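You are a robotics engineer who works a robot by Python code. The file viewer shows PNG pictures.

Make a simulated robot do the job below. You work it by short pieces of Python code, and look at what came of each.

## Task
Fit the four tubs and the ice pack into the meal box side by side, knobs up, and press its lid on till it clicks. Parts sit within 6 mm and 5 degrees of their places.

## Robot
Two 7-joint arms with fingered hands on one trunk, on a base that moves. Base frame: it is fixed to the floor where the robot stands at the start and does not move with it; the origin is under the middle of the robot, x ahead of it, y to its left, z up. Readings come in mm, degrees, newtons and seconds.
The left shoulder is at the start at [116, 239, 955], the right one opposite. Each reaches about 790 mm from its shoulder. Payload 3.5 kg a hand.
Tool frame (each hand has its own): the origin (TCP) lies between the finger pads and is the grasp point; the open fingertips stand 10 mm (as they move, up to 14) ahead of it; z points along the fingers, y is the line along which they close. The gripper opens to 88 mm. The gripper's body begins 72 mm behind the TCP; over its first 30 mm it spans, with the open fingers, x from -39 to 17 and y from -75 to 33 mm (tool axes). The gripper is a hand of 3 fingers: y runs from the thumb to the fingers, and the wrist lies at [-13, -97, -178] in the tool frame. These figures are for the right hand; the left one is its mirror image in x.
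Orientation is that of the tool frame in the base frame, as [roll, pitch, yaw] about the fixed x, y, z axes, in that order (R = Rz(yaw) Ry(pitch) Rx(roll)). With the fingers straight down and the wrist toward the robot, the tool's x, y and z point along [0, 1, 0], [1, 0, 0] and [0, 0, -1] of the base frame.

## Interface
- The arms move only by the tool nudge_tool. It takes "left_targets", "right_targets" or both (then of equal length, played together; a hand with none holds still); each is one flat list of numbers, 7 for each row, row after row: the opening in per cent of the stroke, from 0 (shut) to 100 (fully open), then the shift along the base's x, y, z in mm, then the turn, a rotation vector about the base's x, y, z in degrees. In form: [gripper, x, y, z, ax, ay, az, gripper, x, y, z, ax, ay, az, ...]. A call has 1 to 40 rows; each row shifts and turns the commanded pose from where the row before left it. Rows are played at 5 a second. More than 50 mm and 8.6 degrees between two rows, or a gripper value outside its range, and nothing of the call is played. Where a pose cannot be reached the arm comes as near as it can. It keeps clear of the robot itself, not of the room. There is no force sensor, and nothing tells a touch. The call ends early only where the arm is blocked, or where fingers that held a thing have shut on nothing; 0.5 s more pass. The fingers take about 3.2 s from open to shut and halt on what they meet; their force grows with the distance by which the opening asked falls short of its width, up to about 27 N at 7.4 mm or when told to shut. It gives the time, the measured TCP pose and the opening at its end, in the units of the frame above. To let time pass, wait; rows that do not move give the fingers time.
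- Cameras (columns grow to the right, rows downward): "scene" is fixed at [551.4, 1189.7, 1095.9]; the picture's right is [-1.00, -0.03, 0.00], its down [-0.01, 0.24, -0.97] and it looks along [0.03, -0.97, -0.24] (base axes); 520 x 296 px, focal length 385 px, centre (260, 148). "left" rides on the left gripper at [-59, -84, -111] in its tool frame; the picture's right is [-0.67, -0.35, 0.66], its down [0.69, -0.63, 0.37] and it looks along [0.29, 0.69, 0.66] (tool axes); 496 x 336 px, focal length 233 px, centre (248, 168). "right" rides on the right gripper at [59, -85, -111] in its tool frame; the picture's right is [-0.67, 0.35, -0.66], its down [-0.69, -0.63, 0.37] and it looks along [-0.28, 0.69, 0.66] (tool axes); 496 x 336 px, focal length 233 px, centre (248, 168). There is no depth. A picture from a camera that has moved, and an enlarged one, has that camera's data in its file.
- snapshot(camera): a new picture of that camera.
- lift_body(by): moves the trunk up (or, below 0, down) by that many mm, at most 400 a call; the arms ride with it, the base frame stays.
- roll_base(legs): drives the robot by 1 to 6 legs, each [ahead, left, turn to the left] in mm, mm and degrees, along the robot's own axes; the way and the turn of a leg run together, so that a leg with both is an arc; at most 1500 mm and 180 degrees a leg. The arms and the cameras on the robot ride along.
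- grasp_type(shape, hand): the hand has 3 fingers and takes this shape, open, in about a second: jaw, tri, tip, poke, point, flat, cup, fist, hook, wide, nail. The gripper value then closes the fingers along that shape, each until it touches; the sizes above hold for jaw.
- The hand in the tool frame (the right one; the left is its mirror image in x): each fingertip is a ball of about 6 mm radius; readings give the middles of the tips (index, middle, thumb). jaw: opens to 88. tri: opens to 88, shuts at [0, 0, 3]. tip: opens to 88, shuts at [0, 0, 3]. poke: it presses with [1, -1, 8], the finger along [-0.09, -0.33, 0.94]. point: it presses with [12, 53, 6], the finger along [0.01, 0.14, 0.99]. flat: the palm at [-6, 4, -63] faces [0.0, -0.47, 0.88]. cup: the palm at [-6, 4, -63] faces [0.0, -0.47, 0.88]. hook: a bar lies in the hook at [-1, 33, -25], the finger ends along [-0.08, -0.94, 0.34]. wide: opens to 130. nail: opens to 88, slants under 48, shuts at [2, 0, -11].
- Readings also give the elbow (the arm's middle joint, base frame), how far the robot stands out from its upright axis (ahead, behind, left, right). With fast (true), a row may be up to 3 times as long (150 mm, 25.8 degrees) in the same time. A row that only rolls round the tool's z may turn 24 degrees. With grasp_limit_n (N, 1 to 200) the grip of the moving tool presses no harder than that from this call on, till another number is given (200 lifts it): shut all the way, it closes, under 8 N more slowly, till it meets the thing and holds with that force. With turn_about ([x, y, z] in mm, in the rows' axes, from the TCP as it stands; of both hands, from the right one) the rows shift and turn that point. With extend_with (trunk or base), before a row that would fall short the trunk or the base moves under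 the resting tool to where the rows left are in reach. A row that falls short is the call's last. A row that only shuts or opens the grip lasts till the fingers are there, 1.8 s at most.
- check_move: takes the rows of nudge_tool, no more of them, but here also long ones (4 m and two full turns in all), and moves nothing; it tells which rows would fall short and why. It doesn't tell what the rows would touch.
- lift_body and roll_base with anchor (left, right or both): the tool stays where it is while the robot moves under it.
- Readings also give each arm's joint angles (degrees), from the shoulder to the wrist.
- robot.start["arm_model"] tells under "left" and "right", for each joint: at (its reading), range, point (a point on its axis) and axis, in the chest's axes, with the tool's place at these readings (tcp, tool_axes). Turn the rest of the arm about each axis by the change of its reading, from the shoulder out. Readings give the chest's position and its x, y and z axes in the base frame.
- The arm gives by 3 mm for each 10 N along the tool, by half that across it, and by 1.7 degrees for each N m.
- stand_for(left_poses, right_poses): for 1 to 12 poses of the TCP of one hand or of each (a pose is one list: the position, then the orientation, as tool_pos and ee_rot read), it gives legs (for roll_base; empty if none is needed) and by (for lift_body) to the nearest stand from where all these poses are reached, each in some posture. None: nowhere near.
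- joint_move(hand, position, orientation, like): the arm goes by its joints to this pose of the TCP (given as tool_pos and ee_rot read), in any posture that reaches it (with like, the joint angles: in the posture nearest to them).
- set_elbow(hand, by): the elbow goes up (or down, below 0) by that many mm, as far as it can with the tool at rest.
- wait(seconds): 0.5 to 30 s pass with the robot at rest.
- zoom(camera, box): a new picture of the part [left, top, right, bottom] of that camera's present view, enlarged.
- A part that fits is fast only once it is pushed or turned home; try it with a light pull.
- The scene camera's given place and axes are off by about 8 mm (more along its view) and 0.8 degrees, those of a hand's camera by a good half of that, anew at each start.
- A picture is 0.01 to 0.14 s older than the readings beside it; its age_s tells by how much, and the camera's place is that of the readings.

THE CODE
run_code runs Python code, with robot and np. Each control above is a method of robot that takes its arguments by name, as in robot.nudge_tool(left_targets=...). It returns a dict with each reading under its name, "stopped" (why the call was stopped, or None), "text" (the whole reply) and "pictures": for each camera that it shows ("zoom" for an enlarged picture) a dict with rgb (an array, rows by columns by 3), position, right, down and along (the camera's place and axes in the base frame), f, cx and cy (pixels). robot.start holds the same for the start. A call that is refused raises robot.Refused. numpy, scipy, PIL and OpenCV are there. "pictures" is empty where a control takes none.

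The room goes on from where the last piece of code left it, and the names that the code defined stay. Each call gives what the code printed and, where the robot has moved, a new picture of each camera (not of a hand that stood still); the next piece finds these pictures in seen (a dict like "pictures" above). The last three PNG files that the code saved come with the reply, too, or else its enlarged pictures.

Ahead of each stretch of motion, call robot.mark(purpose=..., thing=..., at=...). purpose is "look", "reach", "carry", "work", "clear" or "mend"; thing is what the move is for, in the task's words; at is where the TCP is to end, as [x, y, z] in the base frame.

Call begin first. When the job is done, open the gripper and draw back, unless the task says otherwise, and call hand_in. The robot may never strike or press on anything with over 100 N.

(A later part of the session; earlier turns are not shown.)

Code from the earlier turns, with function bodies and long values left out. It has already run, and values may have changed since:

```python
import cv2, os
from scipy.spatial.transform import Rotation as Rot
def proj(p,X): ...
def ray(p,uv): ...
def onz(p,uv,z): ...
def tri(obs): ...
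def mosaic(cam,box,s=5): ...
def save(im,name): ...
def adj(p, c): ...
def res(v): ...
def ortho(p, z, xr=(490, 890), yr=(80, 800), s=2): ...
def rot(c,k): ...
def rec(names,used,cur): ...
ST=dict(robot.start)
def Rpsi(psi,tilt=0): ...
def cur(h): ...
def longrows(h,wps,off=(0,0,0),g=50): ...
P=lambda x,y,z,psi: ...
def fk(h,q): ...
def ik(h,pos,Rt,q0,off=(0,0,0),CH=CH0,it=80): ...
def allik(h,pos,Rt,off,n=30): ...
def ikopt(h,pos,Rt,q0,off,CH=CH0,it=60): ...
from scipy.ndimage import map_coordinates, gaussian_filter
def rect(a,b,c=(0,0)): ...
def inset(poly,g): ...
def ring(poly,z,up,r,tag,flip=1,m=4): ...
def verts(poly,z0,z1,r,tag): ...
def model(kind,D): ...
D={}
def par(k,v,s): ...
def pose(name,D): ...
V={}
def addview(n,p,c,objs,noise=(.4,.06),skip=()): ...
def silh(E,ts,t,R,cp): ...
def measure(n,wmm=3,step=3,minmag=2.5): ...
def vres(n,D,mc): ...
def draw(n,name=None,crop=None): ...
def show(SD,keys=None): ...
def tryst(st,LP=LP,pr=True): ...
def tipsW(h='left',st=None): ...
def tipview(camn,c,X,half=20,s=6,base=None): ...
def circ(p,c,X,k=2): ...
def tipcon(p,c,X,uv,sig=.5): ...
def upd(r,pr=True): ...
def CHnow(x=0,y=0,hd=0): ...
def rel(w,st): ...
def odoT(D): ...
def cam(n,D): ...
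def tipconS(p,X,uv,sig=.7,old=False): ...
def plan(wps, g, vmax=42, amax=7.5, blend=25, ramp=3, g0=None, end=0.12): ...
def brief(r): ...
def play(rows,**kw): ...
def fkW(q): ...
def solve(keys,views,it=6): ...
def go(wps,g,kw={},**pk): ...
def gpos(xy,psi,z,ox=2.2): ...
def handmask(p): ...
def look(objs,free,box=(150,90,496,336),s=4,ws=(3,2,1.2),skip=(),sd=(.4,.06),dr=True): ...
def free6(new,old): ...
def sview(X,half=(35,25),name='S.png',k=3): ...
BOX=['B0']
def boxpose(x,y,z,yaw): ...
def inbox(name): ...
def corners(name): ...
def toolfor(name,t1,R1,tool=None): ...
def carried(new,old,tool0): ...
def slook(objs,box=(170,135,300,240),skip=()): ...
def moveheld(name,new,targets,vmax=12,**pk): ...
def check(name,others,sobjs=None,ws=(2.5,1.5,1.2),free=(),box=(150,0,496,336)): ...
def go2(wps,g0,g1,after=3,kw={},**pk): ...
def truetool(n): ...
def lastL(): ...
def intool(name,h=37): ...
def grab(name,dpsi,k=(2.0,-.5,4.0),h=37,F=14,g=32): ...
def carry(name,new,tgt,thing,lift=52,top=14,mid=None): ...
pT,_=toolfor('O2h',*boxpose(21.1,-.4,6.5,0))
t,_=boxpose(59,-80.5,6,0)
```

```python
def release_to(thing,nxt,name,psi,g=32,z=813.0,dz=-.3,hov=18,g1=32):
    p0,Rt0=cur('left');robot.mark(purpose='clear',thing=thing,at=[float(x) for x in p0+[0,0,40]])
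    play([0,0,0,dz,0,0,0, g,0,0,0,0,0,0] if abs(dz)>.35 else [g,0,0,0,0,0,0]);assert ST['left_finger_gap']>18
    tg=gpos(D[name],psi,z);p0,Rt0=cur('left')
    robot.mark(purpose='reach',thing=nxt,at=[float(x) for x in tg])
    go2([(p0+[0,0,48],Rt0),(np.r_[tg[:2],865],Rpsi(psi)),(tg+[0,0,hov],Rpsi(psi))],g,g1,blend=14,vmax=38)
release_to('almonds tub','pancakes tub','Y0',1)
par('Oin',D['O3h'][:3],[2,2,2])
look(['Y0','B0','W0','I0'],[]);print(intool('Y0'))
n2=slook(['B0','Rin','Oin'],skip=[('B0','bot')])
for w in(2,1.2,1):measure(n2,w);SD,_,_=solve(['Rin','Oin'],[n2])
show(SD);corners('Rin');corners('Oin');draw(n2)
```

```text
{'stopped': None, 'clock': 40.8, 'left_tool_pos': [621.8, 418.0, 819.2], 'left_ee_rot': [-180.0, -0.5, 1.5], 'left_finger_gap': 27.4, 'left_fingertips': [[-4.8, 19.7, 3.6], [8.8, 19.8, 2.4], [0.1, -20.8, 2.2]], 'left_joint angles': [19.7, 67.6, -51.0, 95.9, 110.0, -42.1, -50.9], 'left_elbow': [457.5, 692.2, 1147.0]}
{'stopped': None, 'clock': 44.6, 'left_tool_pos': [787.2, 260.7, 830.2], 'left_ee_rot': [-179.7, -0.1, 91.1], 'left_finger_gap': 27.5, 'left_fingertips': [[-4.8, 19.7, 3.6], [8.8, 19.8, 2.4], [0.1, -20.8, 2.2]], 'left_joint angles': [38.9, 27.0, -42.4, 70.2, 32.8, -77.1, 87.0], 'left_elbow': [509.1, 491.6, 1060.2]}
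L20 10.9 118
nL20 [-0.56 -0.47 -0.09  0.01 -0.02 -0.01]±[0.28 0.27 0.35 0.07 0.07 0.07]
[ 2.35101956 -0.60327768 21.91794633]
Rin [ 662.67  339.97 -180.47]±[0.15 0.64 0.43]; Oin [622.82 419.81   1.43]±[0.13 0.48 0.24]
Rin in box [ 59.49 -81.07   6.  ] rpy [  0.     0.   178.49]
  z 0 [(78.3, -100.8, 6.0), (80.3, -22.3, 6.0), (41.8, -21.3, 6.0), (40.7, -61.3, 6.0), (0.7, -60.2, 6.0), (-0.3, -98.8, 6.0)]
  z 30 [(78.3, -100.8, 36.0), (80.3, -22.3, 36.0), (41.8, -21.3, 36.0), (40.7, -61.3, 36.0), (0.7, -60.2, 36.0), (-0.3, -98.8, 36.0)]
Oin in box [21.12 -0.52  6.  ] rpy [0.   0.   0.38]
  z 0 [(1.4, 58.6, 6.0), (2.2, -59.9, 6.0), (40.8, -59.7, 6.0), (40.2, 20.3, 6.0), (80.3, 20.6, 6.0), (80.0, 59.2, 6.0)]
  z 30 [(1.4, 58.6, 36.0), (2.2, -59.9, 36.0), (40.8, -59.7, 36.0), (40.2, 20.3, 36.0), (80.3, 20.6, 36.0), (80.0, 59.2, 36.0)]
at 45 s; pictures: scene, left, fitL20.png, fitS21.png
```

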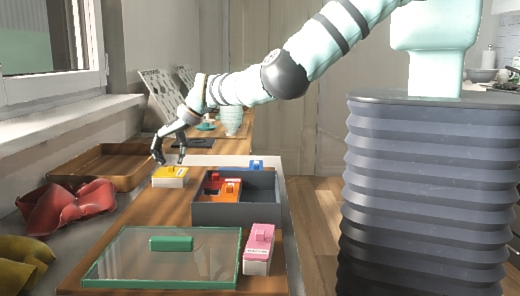

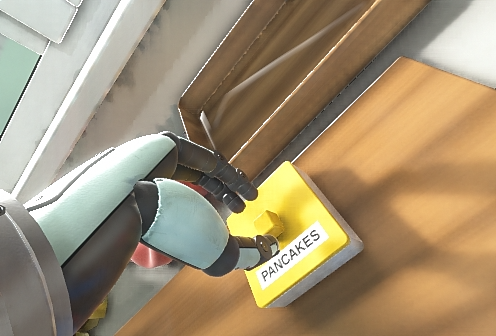

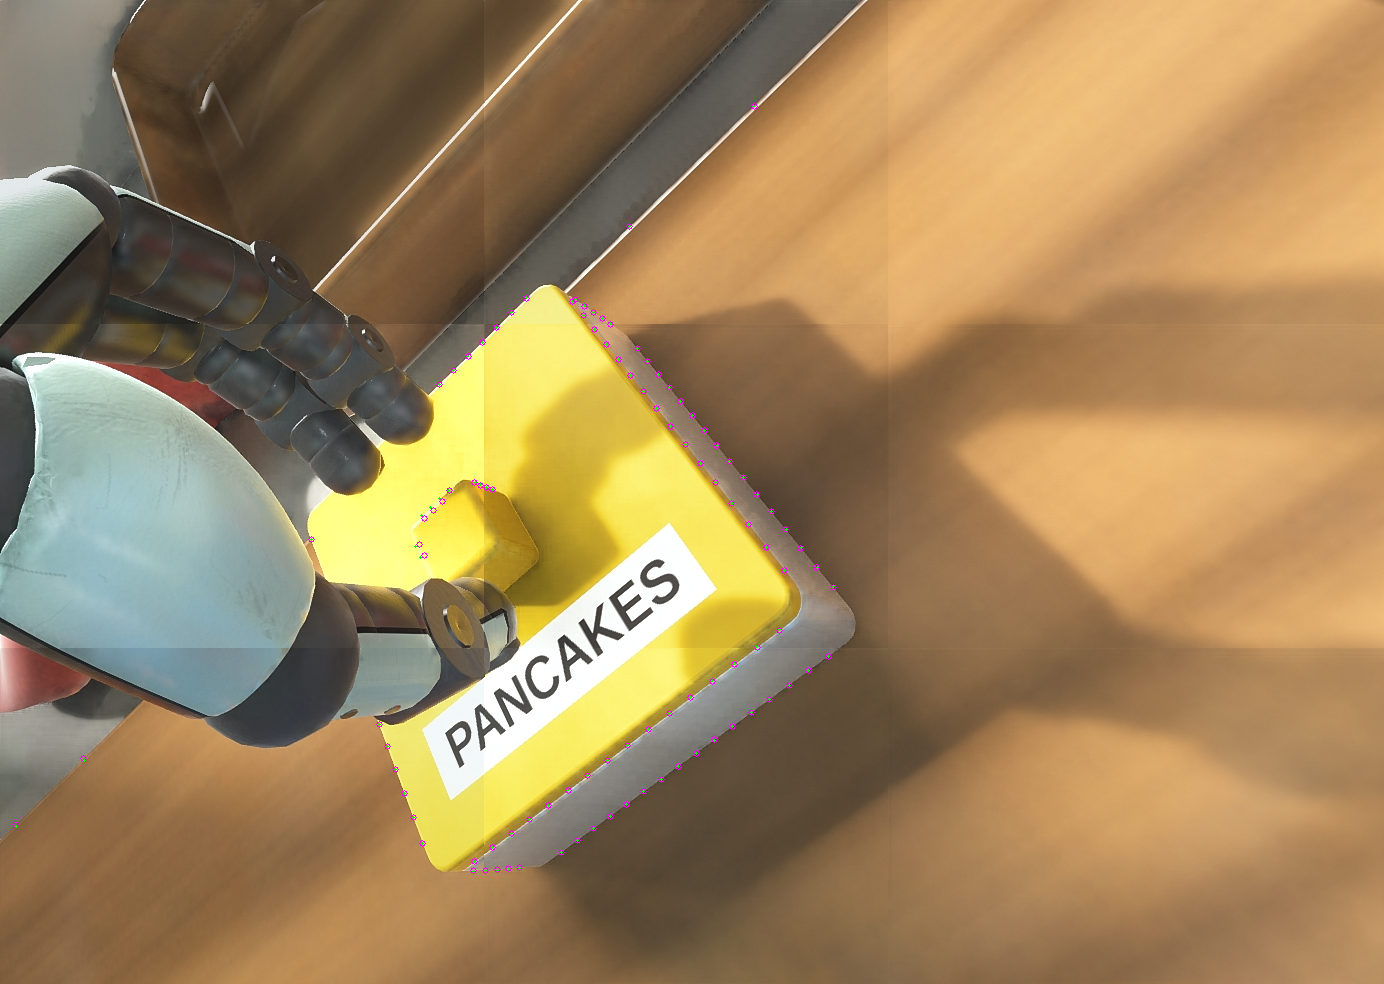

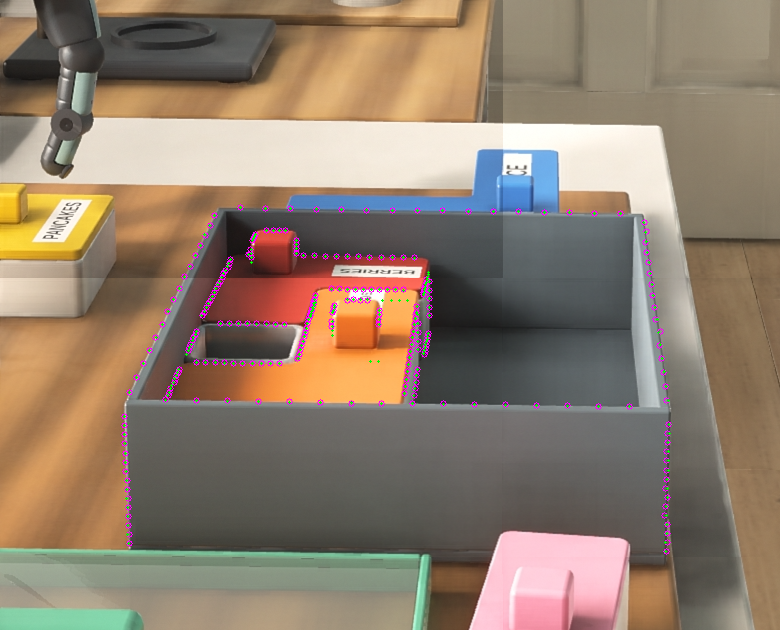

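```python
grab('Y0',0,k=(2.2,-.7,4.0));assert 10<ST['left_finger_gap']<17
carry('Y0','Y1h',(-39.5,-19,60,0),'pancakes tub')
check('Y1h',['B0','Rin','Oin','W0'],['B0','Rin','Oin']);
```

```text
knob in tool [ 2.4 -0.6 21.9] move [ -0.    0.2 -17.9]
{'stopped': None, 'clock': 46.8, 'left_tool_pos': [787.1, 261.6, 811.8], 'left_ee_rot': [179.7, 0.0, 90.9], 'left_finger_gap': 10.0, 'left_fingertips': [[-5.0, 10.0, 4.0], [8.6, 10.3, 2.3], [0.3, -12.8, 3.1]], 'left_joint angles': [38.8, 25.7, -43.5, 66.3, 30.0, -72.7, 86.6], 'left_elbow': [509.0, 484.9, 1056.9]}
Traceback (most recent call last):
  File "code35", line 2, in <module>
    grab('Y0',0,k=(2.2,-.7,4.0));assert 10<ST['left_finger_gap']<17
                                        ^^^^^^^^^^^^^^^^^^^^^^^^^^^
AssertionError
at 47 s; pictures: scene, left
```

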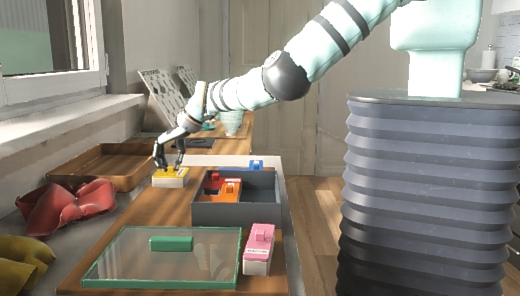

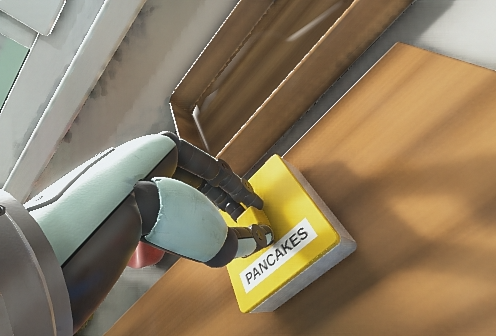

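```python
free6('Y0h','Y0');look(['Y0h','W0'],['Y0h'],dr=False);k=intool('Y0h');print(k)
assert abs(k[0]-2)<2 and abs(D['Y0h'][2]-1)<3
carry('Y0h','Y1h',(-39.5,-19,60,0),'pancakes tub')
check('Y1h',['B0','Rin','Oin','W0'],['B0','Rin','Oin']);
```

```text
L22 7.4 113
Y0h [786.7  263.43   1.03 772.     0.11  -0.18]±[0.71 0.79 0.26 0.73 0.51 0.44]; nL22 [ 0.01  0.    0.   -0.    0.   -0.  ]±[0.63 0.64 0.69 0.08 0.08 0.08]
[ 1.78123747 -0.49046506  2.77883771]
{'stopped': None, 'clock': 49.9, 'left_tool_pos': [563.2, 398.6, 871.6], 'left_ee_rot': [-179.9, 0.0, 90.9], 'left_finger_gap': 9.5, 'left_fingertips': [[-5.0, 10.0, 4.0], [8.6, 10.3, 2.3], [0.3, -12.8, 3.1]], 'left_joint angles': [-1.6, 50.0, -36.4, 132.4, 30.6, -100.0, 105.6], 'left_elbow': [360.3, 676.1, 1057.4]}
pred [562.53 400.43   1.03 831.81   0.1    0.22]
L23 35.8 293
Y1h [560.5  402.24  -0.01 831.7    1.31   0.49]±[0.33 0.32 0.26 0.44 0.52 0.45]; nL23 [-0.68  0.52  0.54 -0.02 -0.03  0.02]±[0.32 0.26 0.22 0.06 0.07 0.06]
38.05650615598586 597
Y1h [560.29 402.2   -0.04 831.72   1.18   0.59]±[0.17 0.24 0.21 0.2  0.3  0.3 ]; nL23 [-0.66  0.63  0.48 -0.01 -0.04  0.  ]±[0.31 0.24 0.19 0.06 0.07 0.06]
Y1h in box [-41.73 -16.98  59.8 ] rpy [ 1.18  0.59 -1.08]
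  z 0 [(-80.2, 23.0, 61.0), (-81.7, -55.5, 59.4), (-3.2, -57.0, 58.6), (-1.7, 21.5, 60.2)]
  z 30 [(-79.9, 22.4, 91.0), (-81.4, -56.1, 89.4), (-2.9, -57.6, 88.6), (-1.4, 20.9, 90.2)]
knob in tool [ 1.8 -2.7  2.8]
at 50 s; pictures: scene, left, fitL23.png, fitS24.png
```

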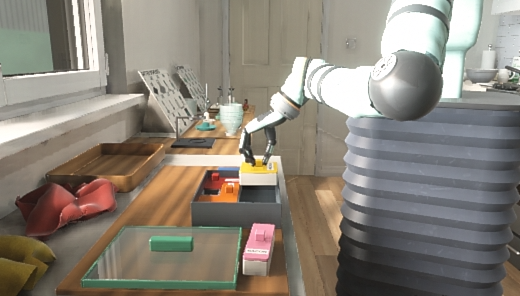

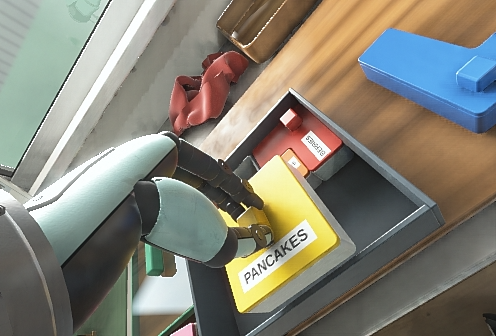

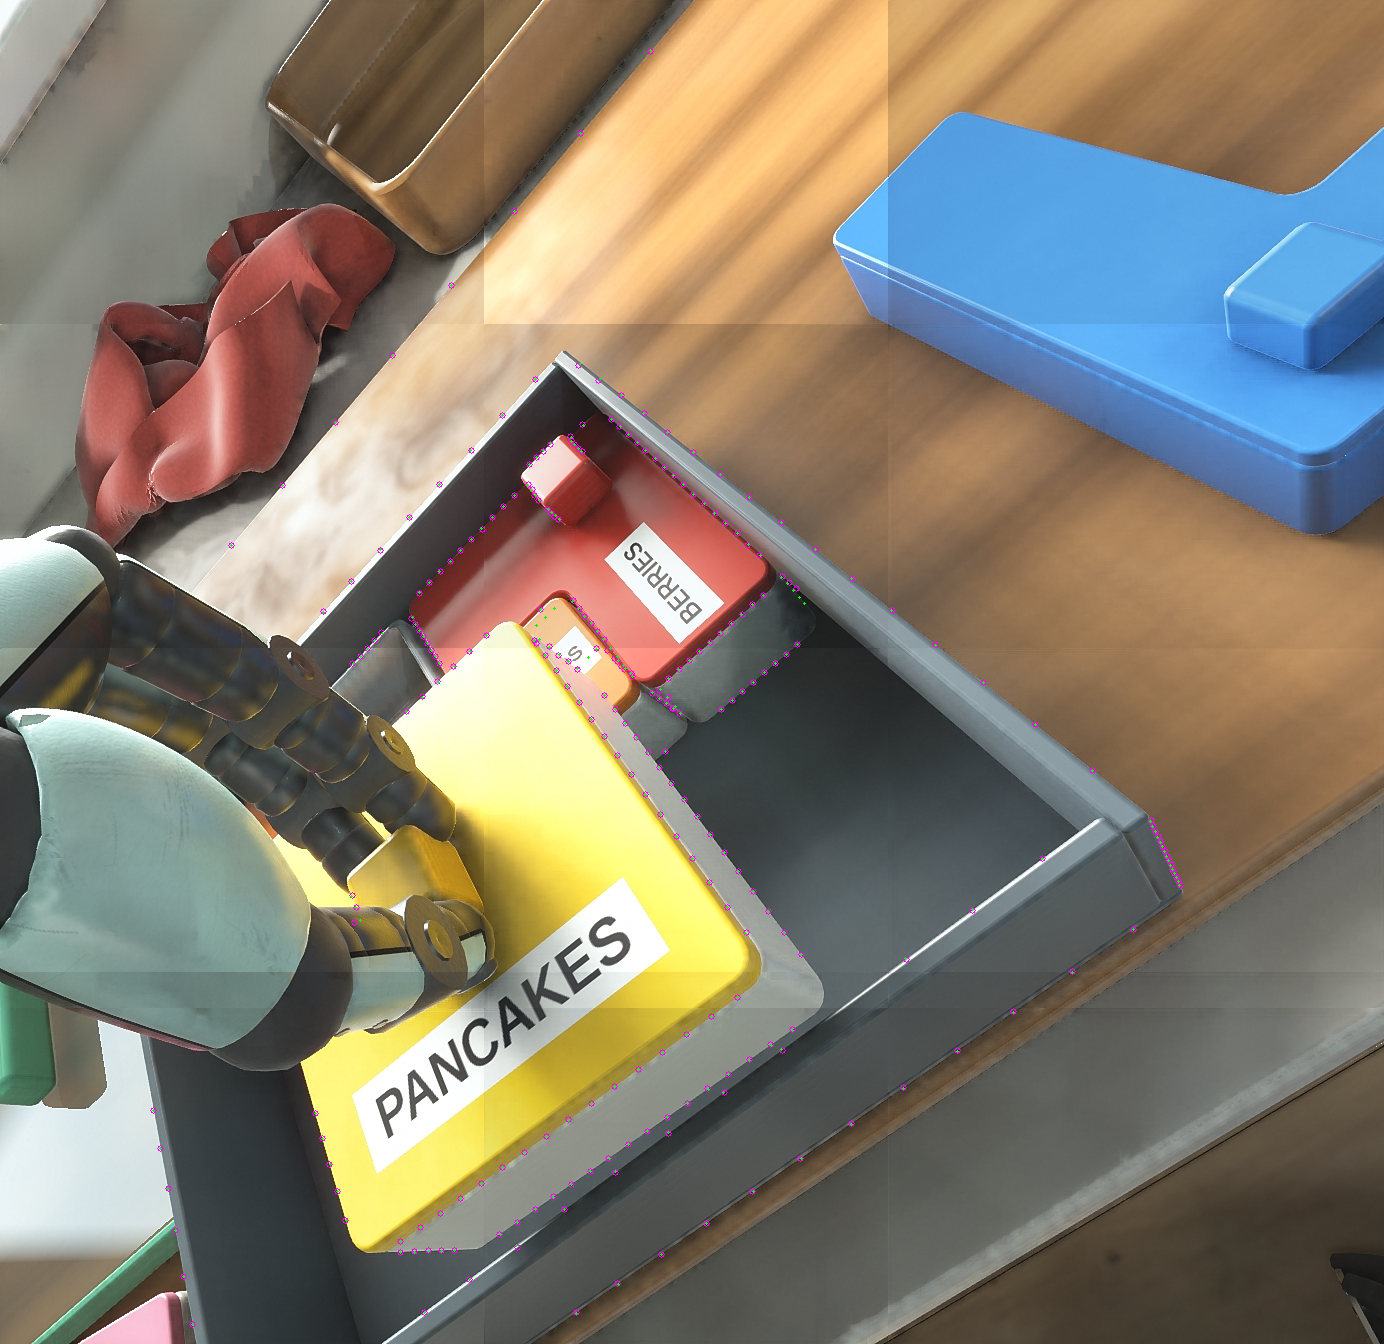

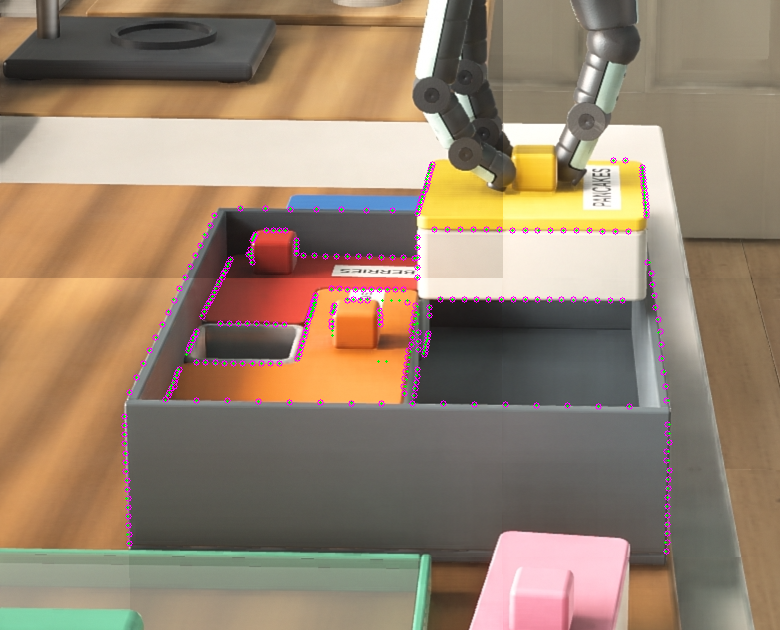

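```python
moveheld('Y1h','Y2h',[(-38.5,-18,57.5,0),(-39.3,-19,40,0)],vmax=8,amax=1.5)
check('Y2h',['B0','Rin','Oin','I0','W0'],['B0','Rin','Oin']);
```

```text
{'stopped': None, 'clock': 51.3, 'left_tool_pos': [566.3, 398.2, 853.7], 'left_ee_rot': [179.3, 1.2, 91.9], 'left_finger_gap': 9.6, 'left_fingertips': [[-5.0, 10.0, 4.0], [10.2, 10.8, 3.1], [0.4, -13.0, 2.1]], 'left_joint angles': [-2.2, 49.2, -37.9, 128.8, 25.5, -94.8, 105.8], 'left_elbow': [358.9, 676.5, 1055.5]}
pred [563.91 400.93   0.97 813.71  -0.01  -0.23]
L25 40.1 338
Y2h [563.72 401.1    1.9  812.71   0.09   0.92]±[0.38 0.33 0.27 0.43 0.55 0.47]; nL25 [-0.29 -0.65  0.37  0.09  0.01  0.06]±[0.25 0.23 0.17 0.05 0.06 0.05]
38.34230127009546 627
Y2h [563.73 401.1    1.97 812.59   0.03   1.05]±[0.17 0.23 0.2  0.19 0.3  0.3 ]; nL25 [-0.31 -0.67  0.43  0.08  0.02  0.05]±[0.24 0.22 0.15 0.05 0.06 0.04]
Y2h in box [-38.31 -18.14  40.67] rpy [0.07 1.05 0.92]
  z 0 [(-78.2, 20.5, 41.4), (-76.9, -58.0, 41.3), (1.6, -56.8, 39.9), (0.3, 21.8, 40.0)]
  z 30 [(-77.7, 20.5, 71.4), (-76.4, -58.1, 71.3), (2.1, -56.8, 69.9), (0.9, 21.7, 70.0)]
knob in tool [ 3.3 -2.8  4.2]
at 51 s; pictures: scene, left, fitL25.png, fitS26.png
```

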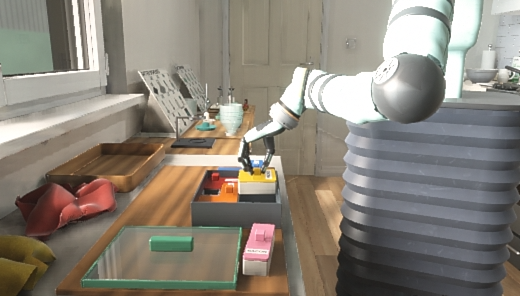

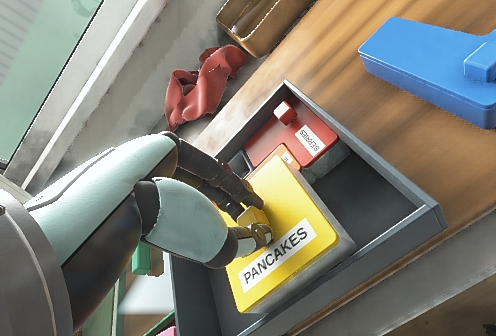

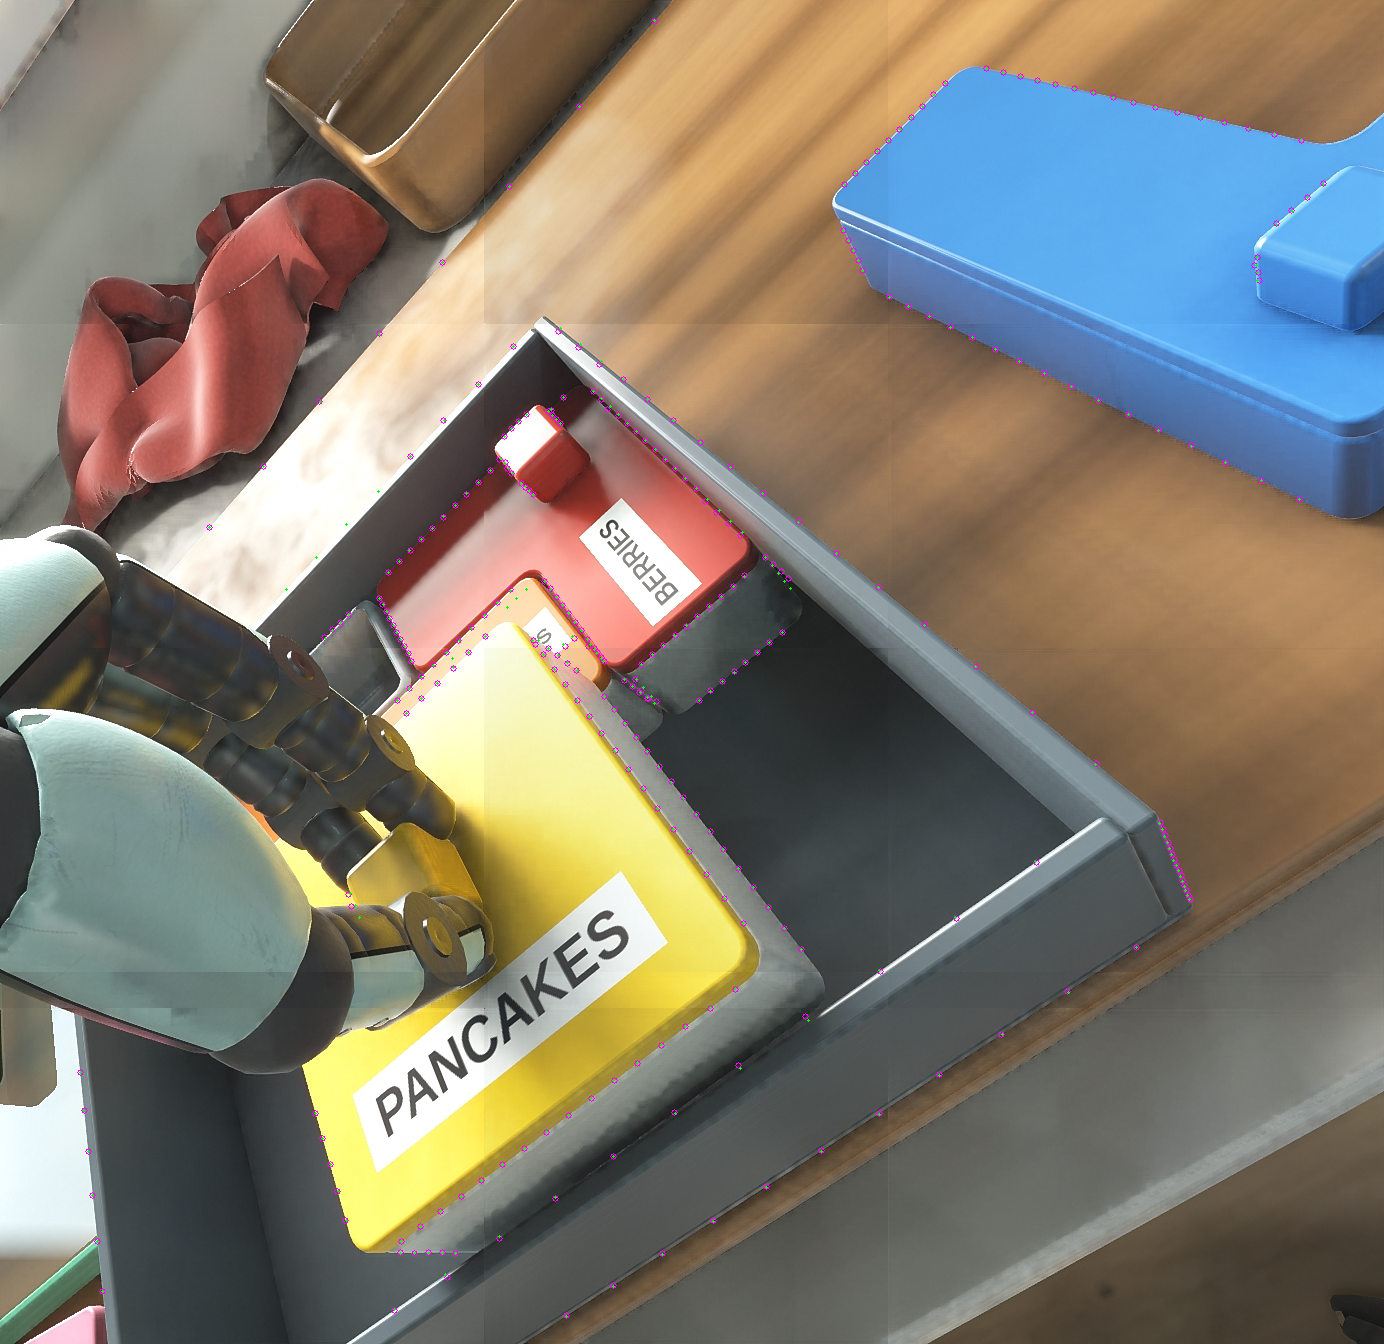

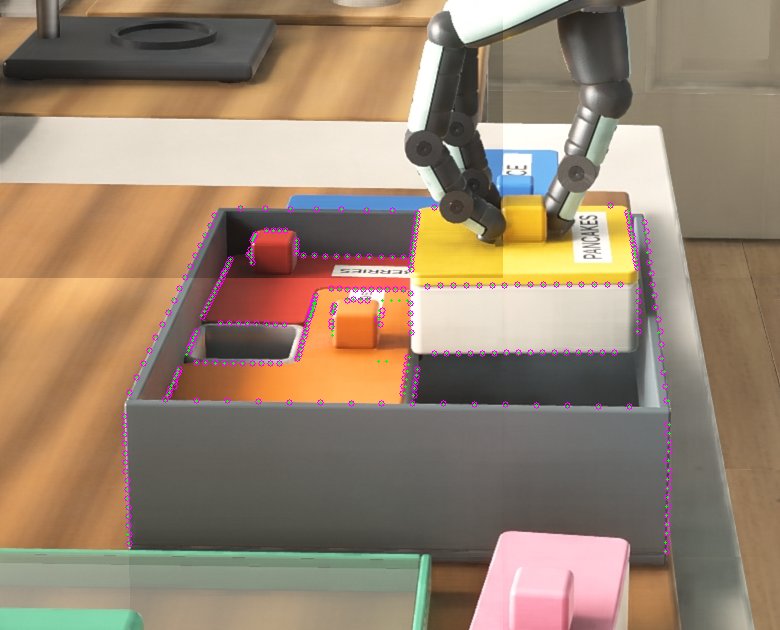

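```python
moveheld('Y2h','Y3h',[(-39.7,-19,38.5,0),(-39.7,-19,28,0),(-40.2,-19,7.5,0)],vmax=10,amax=1.5)
check('Y3h',['B0','Rin','Oin','I0','W0'],['B0','Rin','Oin']);
```

```text
{'stopped': None, 'clock': 52.9, 'left_tool_pos': [562.0, 396.8, 818.6], 'left_ee_rot': [178.6, 1.1, 91.1], 'left_finger_gap': 9.5, 'left_fingertips': [[-5.0, 10.0, 4.0], [10.2, 10.8, 3.1], [0.4, -13.0, 2.1]], 'left_joint angles': [-2.2, 48.5, -42.3, 123.2, 18.1, -87.6, 106.1], 'left_elbow': [354.9, 670.8, 1049.3]}
pred [559.97 399.82   1.18 777.47   0.16   0.35]
L27 36.4 278
Y3h [560.38 399.74   0.86 778.84  -1.39   1.11]±[1.33 0.53 0.86 1.01 0.83 2.92]; nL27 [-0.24  0.06  0.29  0.02 -0.01  0.03]±[0.25 0.22 0.23 0.06 0.06 0.06]
46.5795466613774 550
Y3h [560.63 400.13   0.57 779.16  -0.4    0.52]±[0.24 0.29 0.32 0.24 0.38 0.48]; nL27 [-0.25  0.02  0.29  0.01 -0.01  0.04]±[0.25 0.22 0.22 0.06 0.06 0.06]
Y3h in box [-41.42 -19.06   7.24] rpy [-0.39  0.52 -0.48]
  z 0 [(-80.4, 20.5, 7.3), (-81.0, -58.0, 7.9), (-2.5, -58.7, 7.1), (-1.8, 19.9, 6.6)]
  z 30 [(-80.1, 20.7, 37.3), (-80.7, -57.8, 37.9), (-2.2, -58.5, 37.1), (-1.5, 20.1, 36.6)]
knob in tool [ 3.4 -1.3  2.4]
at 53 s; pictures: scene, left, fitL27.png, fitS28.png
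```

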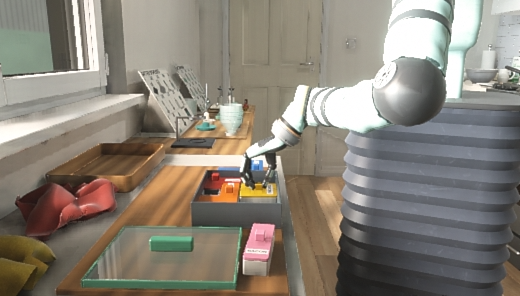

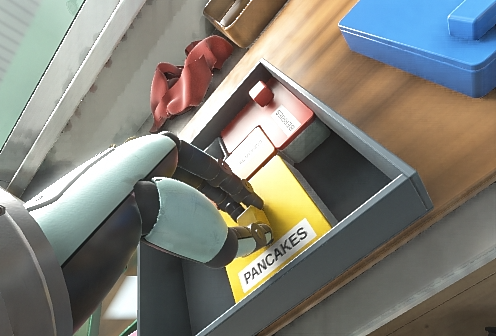

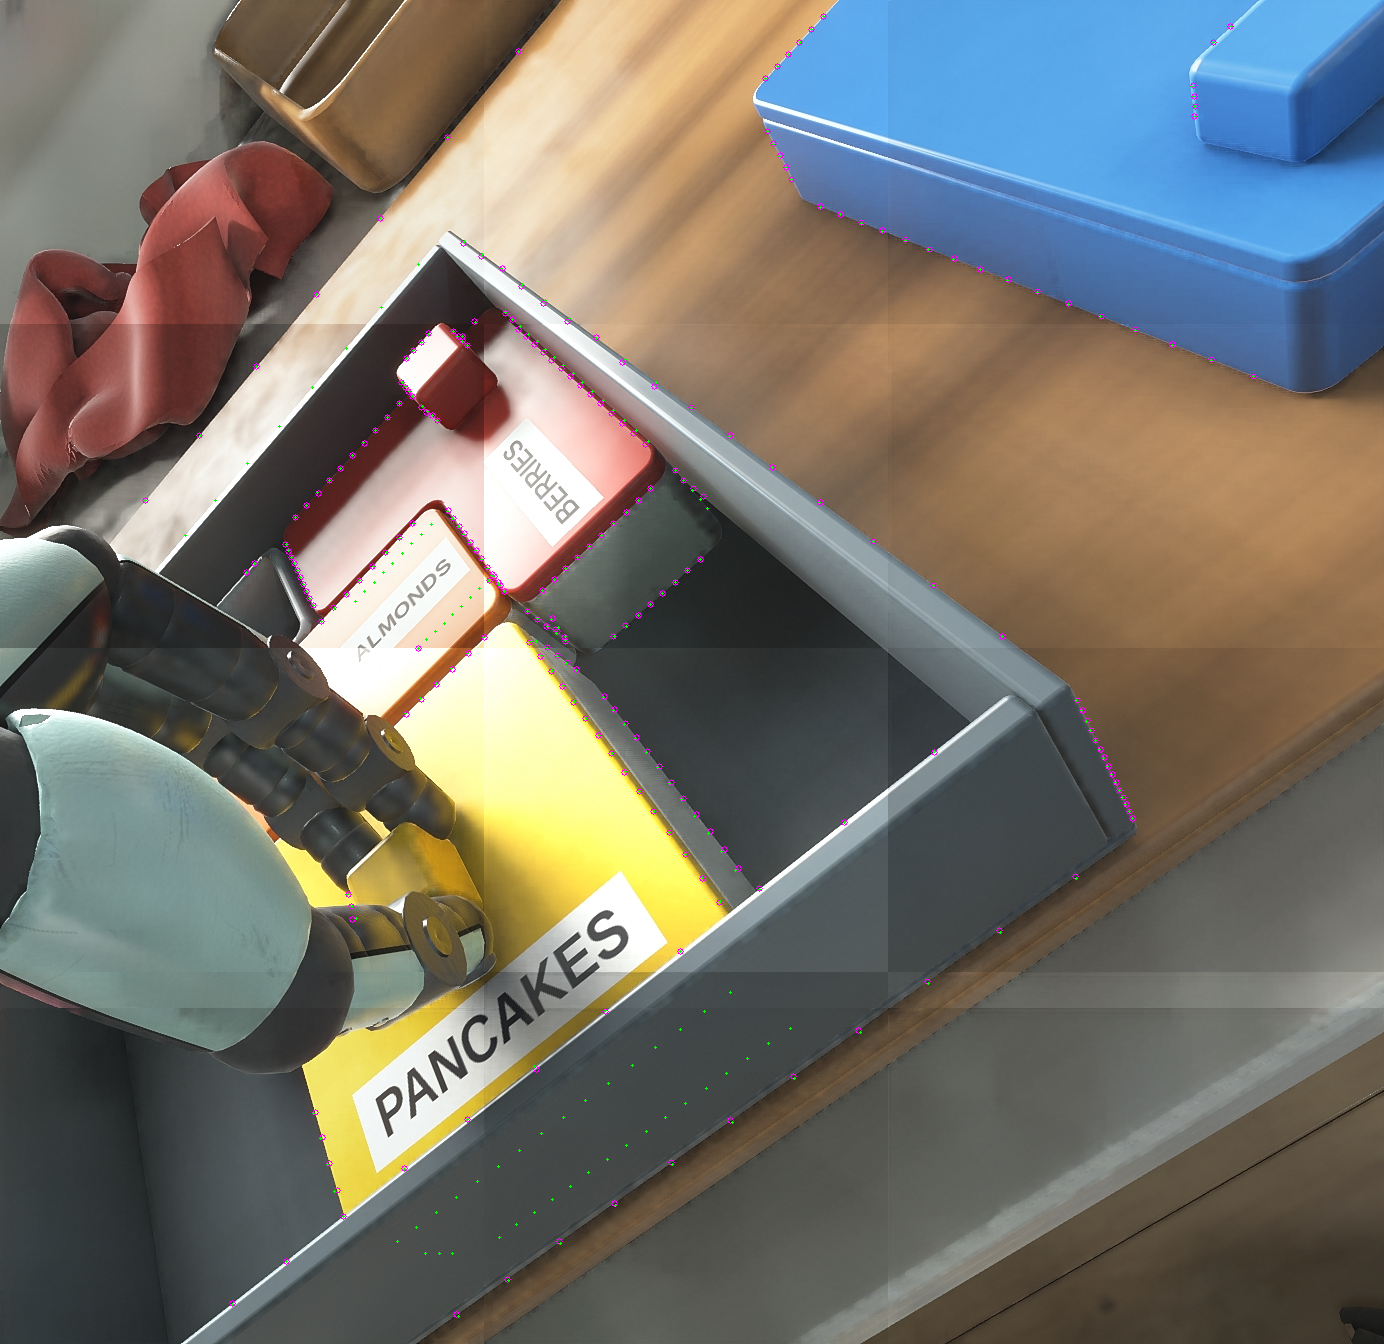

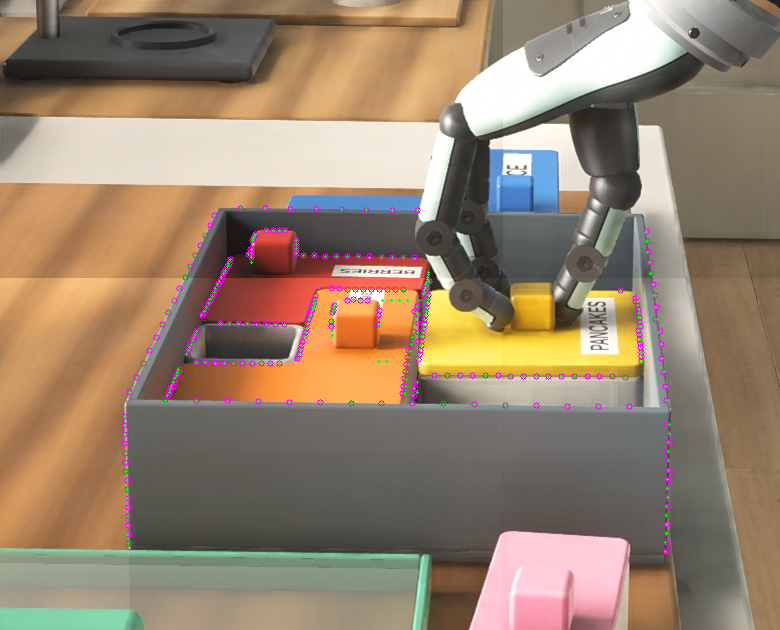

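```python
def measure(n,wmm=3,step=3,minmag=2.5):
    vw=V[n];p=cam(n,D);cp=p['position'];img=vw['img'];vw['obs']={};vw['pred']=[]
    ms={o:model(o[0],D) for o in vw['objs']}
    for o in vw['objs']:
        E,tags,_=ms[o];t,R=pose(o,D);idx=[];ts=[]
        for i,e in enumerate(E):
            if tags[i] in vw['skip'] or (o,tags[i]) in vw['skip'] or o in vw['skip']: continue
            k=int(np.clip(np.linalg.norm(e[3:6]-e[:3])/step,4,24));idx+=[i]*k;ts+=list((np.arange(k)+.5)/k)
        if not idx: continue
        idx=np.array(idx);ts=np.array(ts);X,ok,d=silh(E[idx],ts,t,R,cp)
        for o2 in vw['objs']:
            t2,R2=pose(o2,D);Xl=(X-t2)@R2;dl=(cp-X)@R2;dl/=np.linalg.norm(dl,axis=1)[:,None]
            for b in ms[o2][2]:
                mg=0 if o2==o else .5
                lo=(np.array(b[::2])-mg-Xl)/dl;hi=(np.array(b[1::2])+mg-Xl)/dl
                t0=np.minimum(lo,hi).max(1);t1=np.maximum(lo,hi).min(1)
                ok&=~((t1>t0)&((t0>1) if o2==o else (t1>1)))
        ok&=((X-cp)@p['along'])>20
        uv=proj(p,X);dd=proj(p,X+d*1e-3)-uv;dd/=np.linalg.norm(dd,axis=1)[:,None]+1e-12;nn=np.stack([-dd[:,1],dd[:,0]],1)
        sc=p['f']/((X-cp)@p['along']);out=[]
        for j in np.where(ok)[0]:
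            w=max(wmm*sc[j],2.5)
            if not(w+2<uv[j,0]<img.shape[1]-w-2 and w+2<uv[j,1]<img.shape[0]-w-2):continue
            if any(cv2.pointPolygonTest(np.array(mk,np.float32),tuple(map(float,uv[j])),False)>0 for mk in vw['mask']):continue
            vw['pred'].append(uv[j])
            s=np.arange(-w,w+.01,.5);Q=uv[j]+s[:,None,None]*nn[j]+np.array([-2,0,2])[None,:,None]*dd[j]-.5
            pr=np.stack([map_coordinates(img[...,c],[Q[...,1],Q[...,0]],order=1).mean(1) for c in range(3)],1)
            gr=np.gradient(pr,.5,axis=0);gm=gr.mean(1,keepdims=True);mag=np.sqrt(gm[:,0]**2+2*((gr-gm)**2).sum(1))
            k=np.argmax(mag*np.exp(-.5*(s/w)**2))
            while 0<k<len(s)-1 and max(mag[k-1],mag[k+1])>mag[k]: k+=1 if mag[k+1]>mag[k-1] else -1
            if k in(0,len(s)-1) or mag[k]<minmag:continue
            dk=.5*(mag[k-1]-mag[k+1])/(mag[k-1]-2*mag[k]+mag[k+1]-1e-9)
            out.append([idx[j],ts[j],*(uv[j]+(s[k]+.5*dk)*nn[j]),*nn[j],np.hypot(.7,sc[j]*(.7 if tags[idx[j]] in('bot','brd') else .3))])
        if out:vw['obs'][o]=np.array(out)
pT,_=toolfor('Y3h',*boxpose(-40.5,-60.6,6.7,0))
robot.mark(purpose='carry',thing='pancakes tub',at=[float(x) for x in pT])
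moveheld('Y3h','Y4h',[(-40.7,-26,7.2,0),(-40.6,-60.5,6.6,0)],vmax=9,amax=1.5)
check('Y4h',['B0','Rin','Oin','I0','W0'],['B0','Rin','Oin'],free=['Rin']);inbox('Rin');
```

```text
{'stopped': None, 'clock': 54.7, 'left_tool_pos': [564.6, 355.2, 819.0], 'left_ee_rot': [177.7, 1.0, 91.6], 'left_finger_gap': 9.4, 'left_fingertips': [[-5.0, 10.0, 4.0], [10.2, 10.8, 3.1], [0.4, -13.0, 2.1]], 'left_joint angles': [0.8, 39.9, -43.6, 120.7, 16.9, -94.0, 106.0], 'left_elbow': [356.1, 635.0, 1022.2]}
pred [563.82 358.6    1.08 779.55  -0.28  -0.38]
L29 18.9 269
Y4h [562.74 358.16   0.7  778.82  -0.58  -0.95]±[1.7  1.54 2.67 1.49 1.88 2.94]; nL29 [-0.23 -0.39 -0.67 -0.01  0.    0.03]±[0.23 0.23 0.19 0.06 0.06 0.05]
34.7415224284759 649
Y4h [562.82 358.01   1.45 778.93   0.18  -0.12]±[0.18 0.39 0.31 0.19 0.33 0.36]; nL29 [-0.23 -0.39 -0.64 -0.01  0.01  0.02]±[0.23 0.23 0.2  0.06 0.06 0.05]; Rin [ 662.61  340.01 -180.25]±[0.18 0.22 0.4 ]
Y4h in box [-40.01 -61.21   7.01] rpy [ 0.18 -0.12  0.4 ]
  z 0 [(-79.6, -22.2, 7.0), (-79.0, -100.8, 6.8), (-0.5, -100.2, 7.0), (-1.0, -21.7, 7.2)]
  z 30 [(-79.6, -22.3, 37.0), (-79.1, -100.9, 36.8), (-0.5, -100.3, 37.0), (-1.1, -21.8, 37.2)]
knob in tool [ 3.1 -1.7  3.6]
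Rin in box [ 59.44 -81.03   6.  ] rpy [  0.    0.  178.7]
at 55 s; pictures: scene, left, fitL29.png, fitS30.png
```

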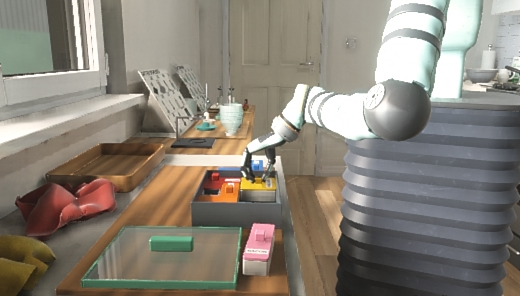

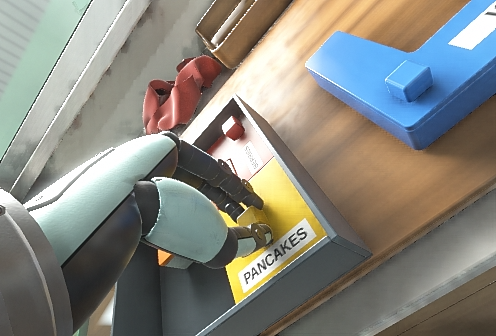

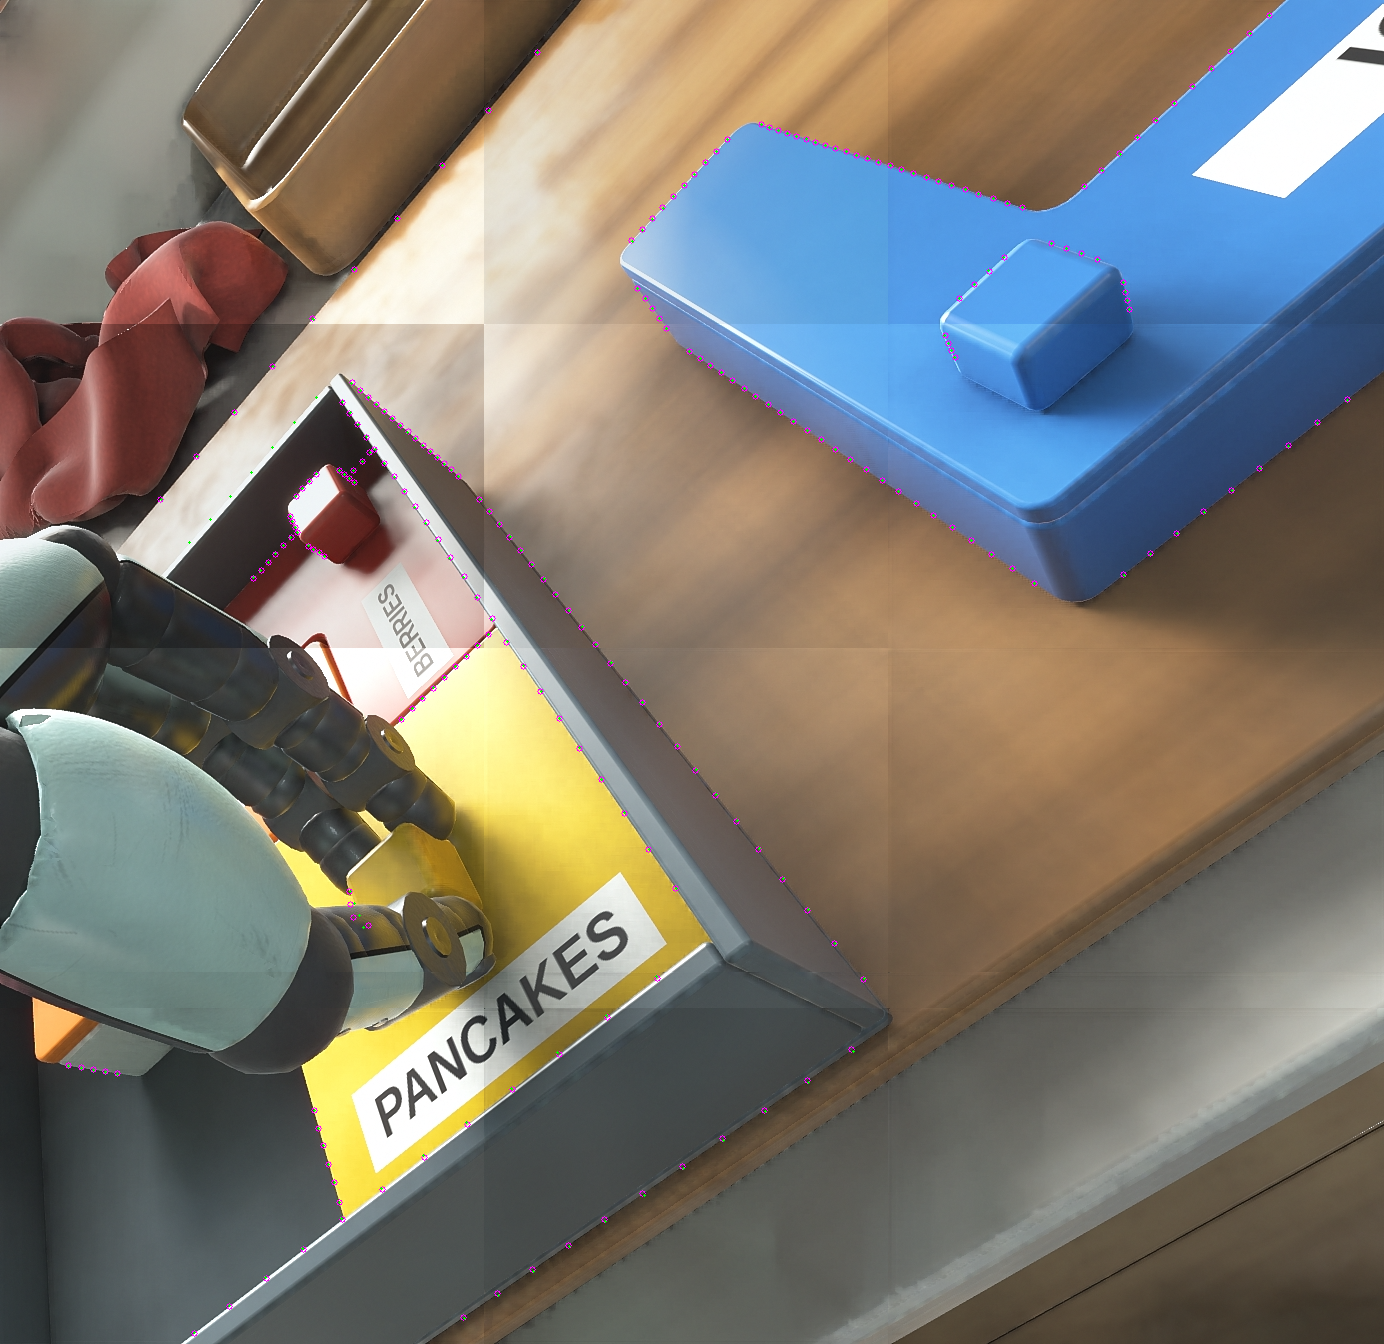

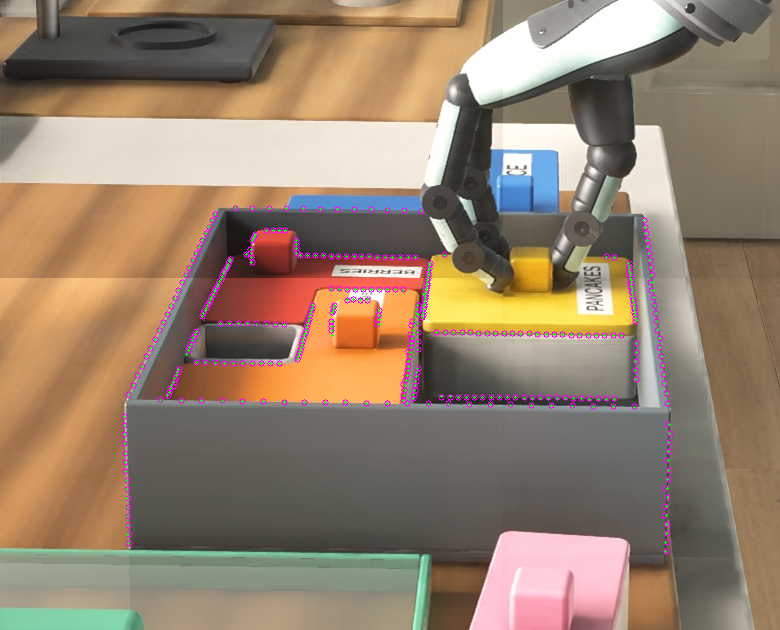

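```python
release_to('pancakes tub','ice pack','I0',1,g=29,dz=-.8)
par('Yin',D['Y4h'][:3],[2,2,2])
look(['I0','B0','W0'],[],box=(150,0,496,336));print(intool('I0'))
def status(names):
    n2=slook([BOX[0]]+names,skip=[(BOX[0],'bot')])
    for w in(2,1.2,1):measure(n2,w);SD,_,_=solve(names,[n2])
    show(SD)
    for o in names:corners(o)
    draw(n2);return n2
status(['Rin','Oin','Yin']);
```

```text
{'stopped': None, 'clock': 56.4, 'left_tool_pos': [563.8, 355.0, 818.9], 'left_ee_rot': [177.7, 1.1, 91.6], 'left_finger_gap': 28.3, 'left_fingertips': [[-5.7, 18.1, 3.5], [8.9, 19.5, 3.3], [0.1, -23.3, 2.5]], 'left_joint angles': [0.9, 39.8, -43.6, 120.5, 16.8, -93.8, 105.9], 'left_elbow': [356.1, 635.0, 1022.2]}
{'stopped': None, 'clock': 58.7, 'left_tool_pos': [573.7, 232.0, 830.3], 'left_ee_rot': [179.8, -0.3, 91.3], 'left_finger_gap': 29.0, 'left_fingertips': [[-4.4, 20.8, 3.1], [9.2, 19.5, 4.1], [0.4, -21.5, 2.2]], 'left_joint angles': [14.0, 19.3, -47.0, 107.7, 21.3, -109.6, 107.8], 'left_elbow': [388.1, 514.6, 985.7]}
L31 9.0 166
nL31 [-0.37 -0.14  0.37  0.01 -0.02  0.01]±[0.26 0.24 0.22 0.06 0.07 0.07]
[ 1.72391112 -2.01263216 21.479859  ]
Rin [ 663.47  340.41 -179.75]±[0.19 0.57 0.43]; Oin [622.89 419.87   1.32]±[0.12 0.48 0.23]; Yin [563.07 358.79   2.72]±[0.12 0.36 0.32]
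Rin in box [ 60.31 -80.65   6.  ] rpy [  0.     0.   179.21]
  z 0 [(79.3, -100.2, 6.0), (80.4, -21.6, 6.0), (41.9, -21.1, 6.0), (41.3, -61.1, 6.0), (1.3, -60.6, 6.0), (0.8, -99.1, 6.0)]
  z 30 [(79.3, -100.2, 36.0), (80.4, -21.6, 36.0), (41.9, -21.1, 36.0), (41.3, -61.1, 36.0), (1.3, -60.6, 36.0), (0.8, -99.1, 36.0)]
Oin in box [21.19 -0.46  6.  ] rpy [0.   0.   0.27]
  z 0 [(1.6, 58.7, 6.0), (2.2, -59.8, 6.0), (40.7, -59.6, 6.0), (40.4, 20.4, 6.0), (80.4, 20.5, 6.0), (80.2, 59.1, 6.0)]
  z 30 [(1.6, 58.7, 36.0), (2.2, -59.8, 36.0), (40.7, -59.6, 36.0), (40.4, 20.4, 36.0), (80.4, 20.5, 36.0), (80.2, 59.1, 36.0)]
Yin in box [-39.74 -60.44   6.  ] rpy [0.   0.   1.67]
  z 0 [(-80.1, -22.3, 6.0), (-77.9, -100.8, 6.0), (0.7, -98.6, 6.0), (-1.6, -20.0, 6.0)]
  z 30 [(-80.1, -22.3, 36.0), (-77.9, -100.8, 36.0), (0.7, -98.6, 36.0), (-1.6, -20.0, 36.0)]
at 59 s; pictures: scene, left, fitL31.png, fitS32.png
```

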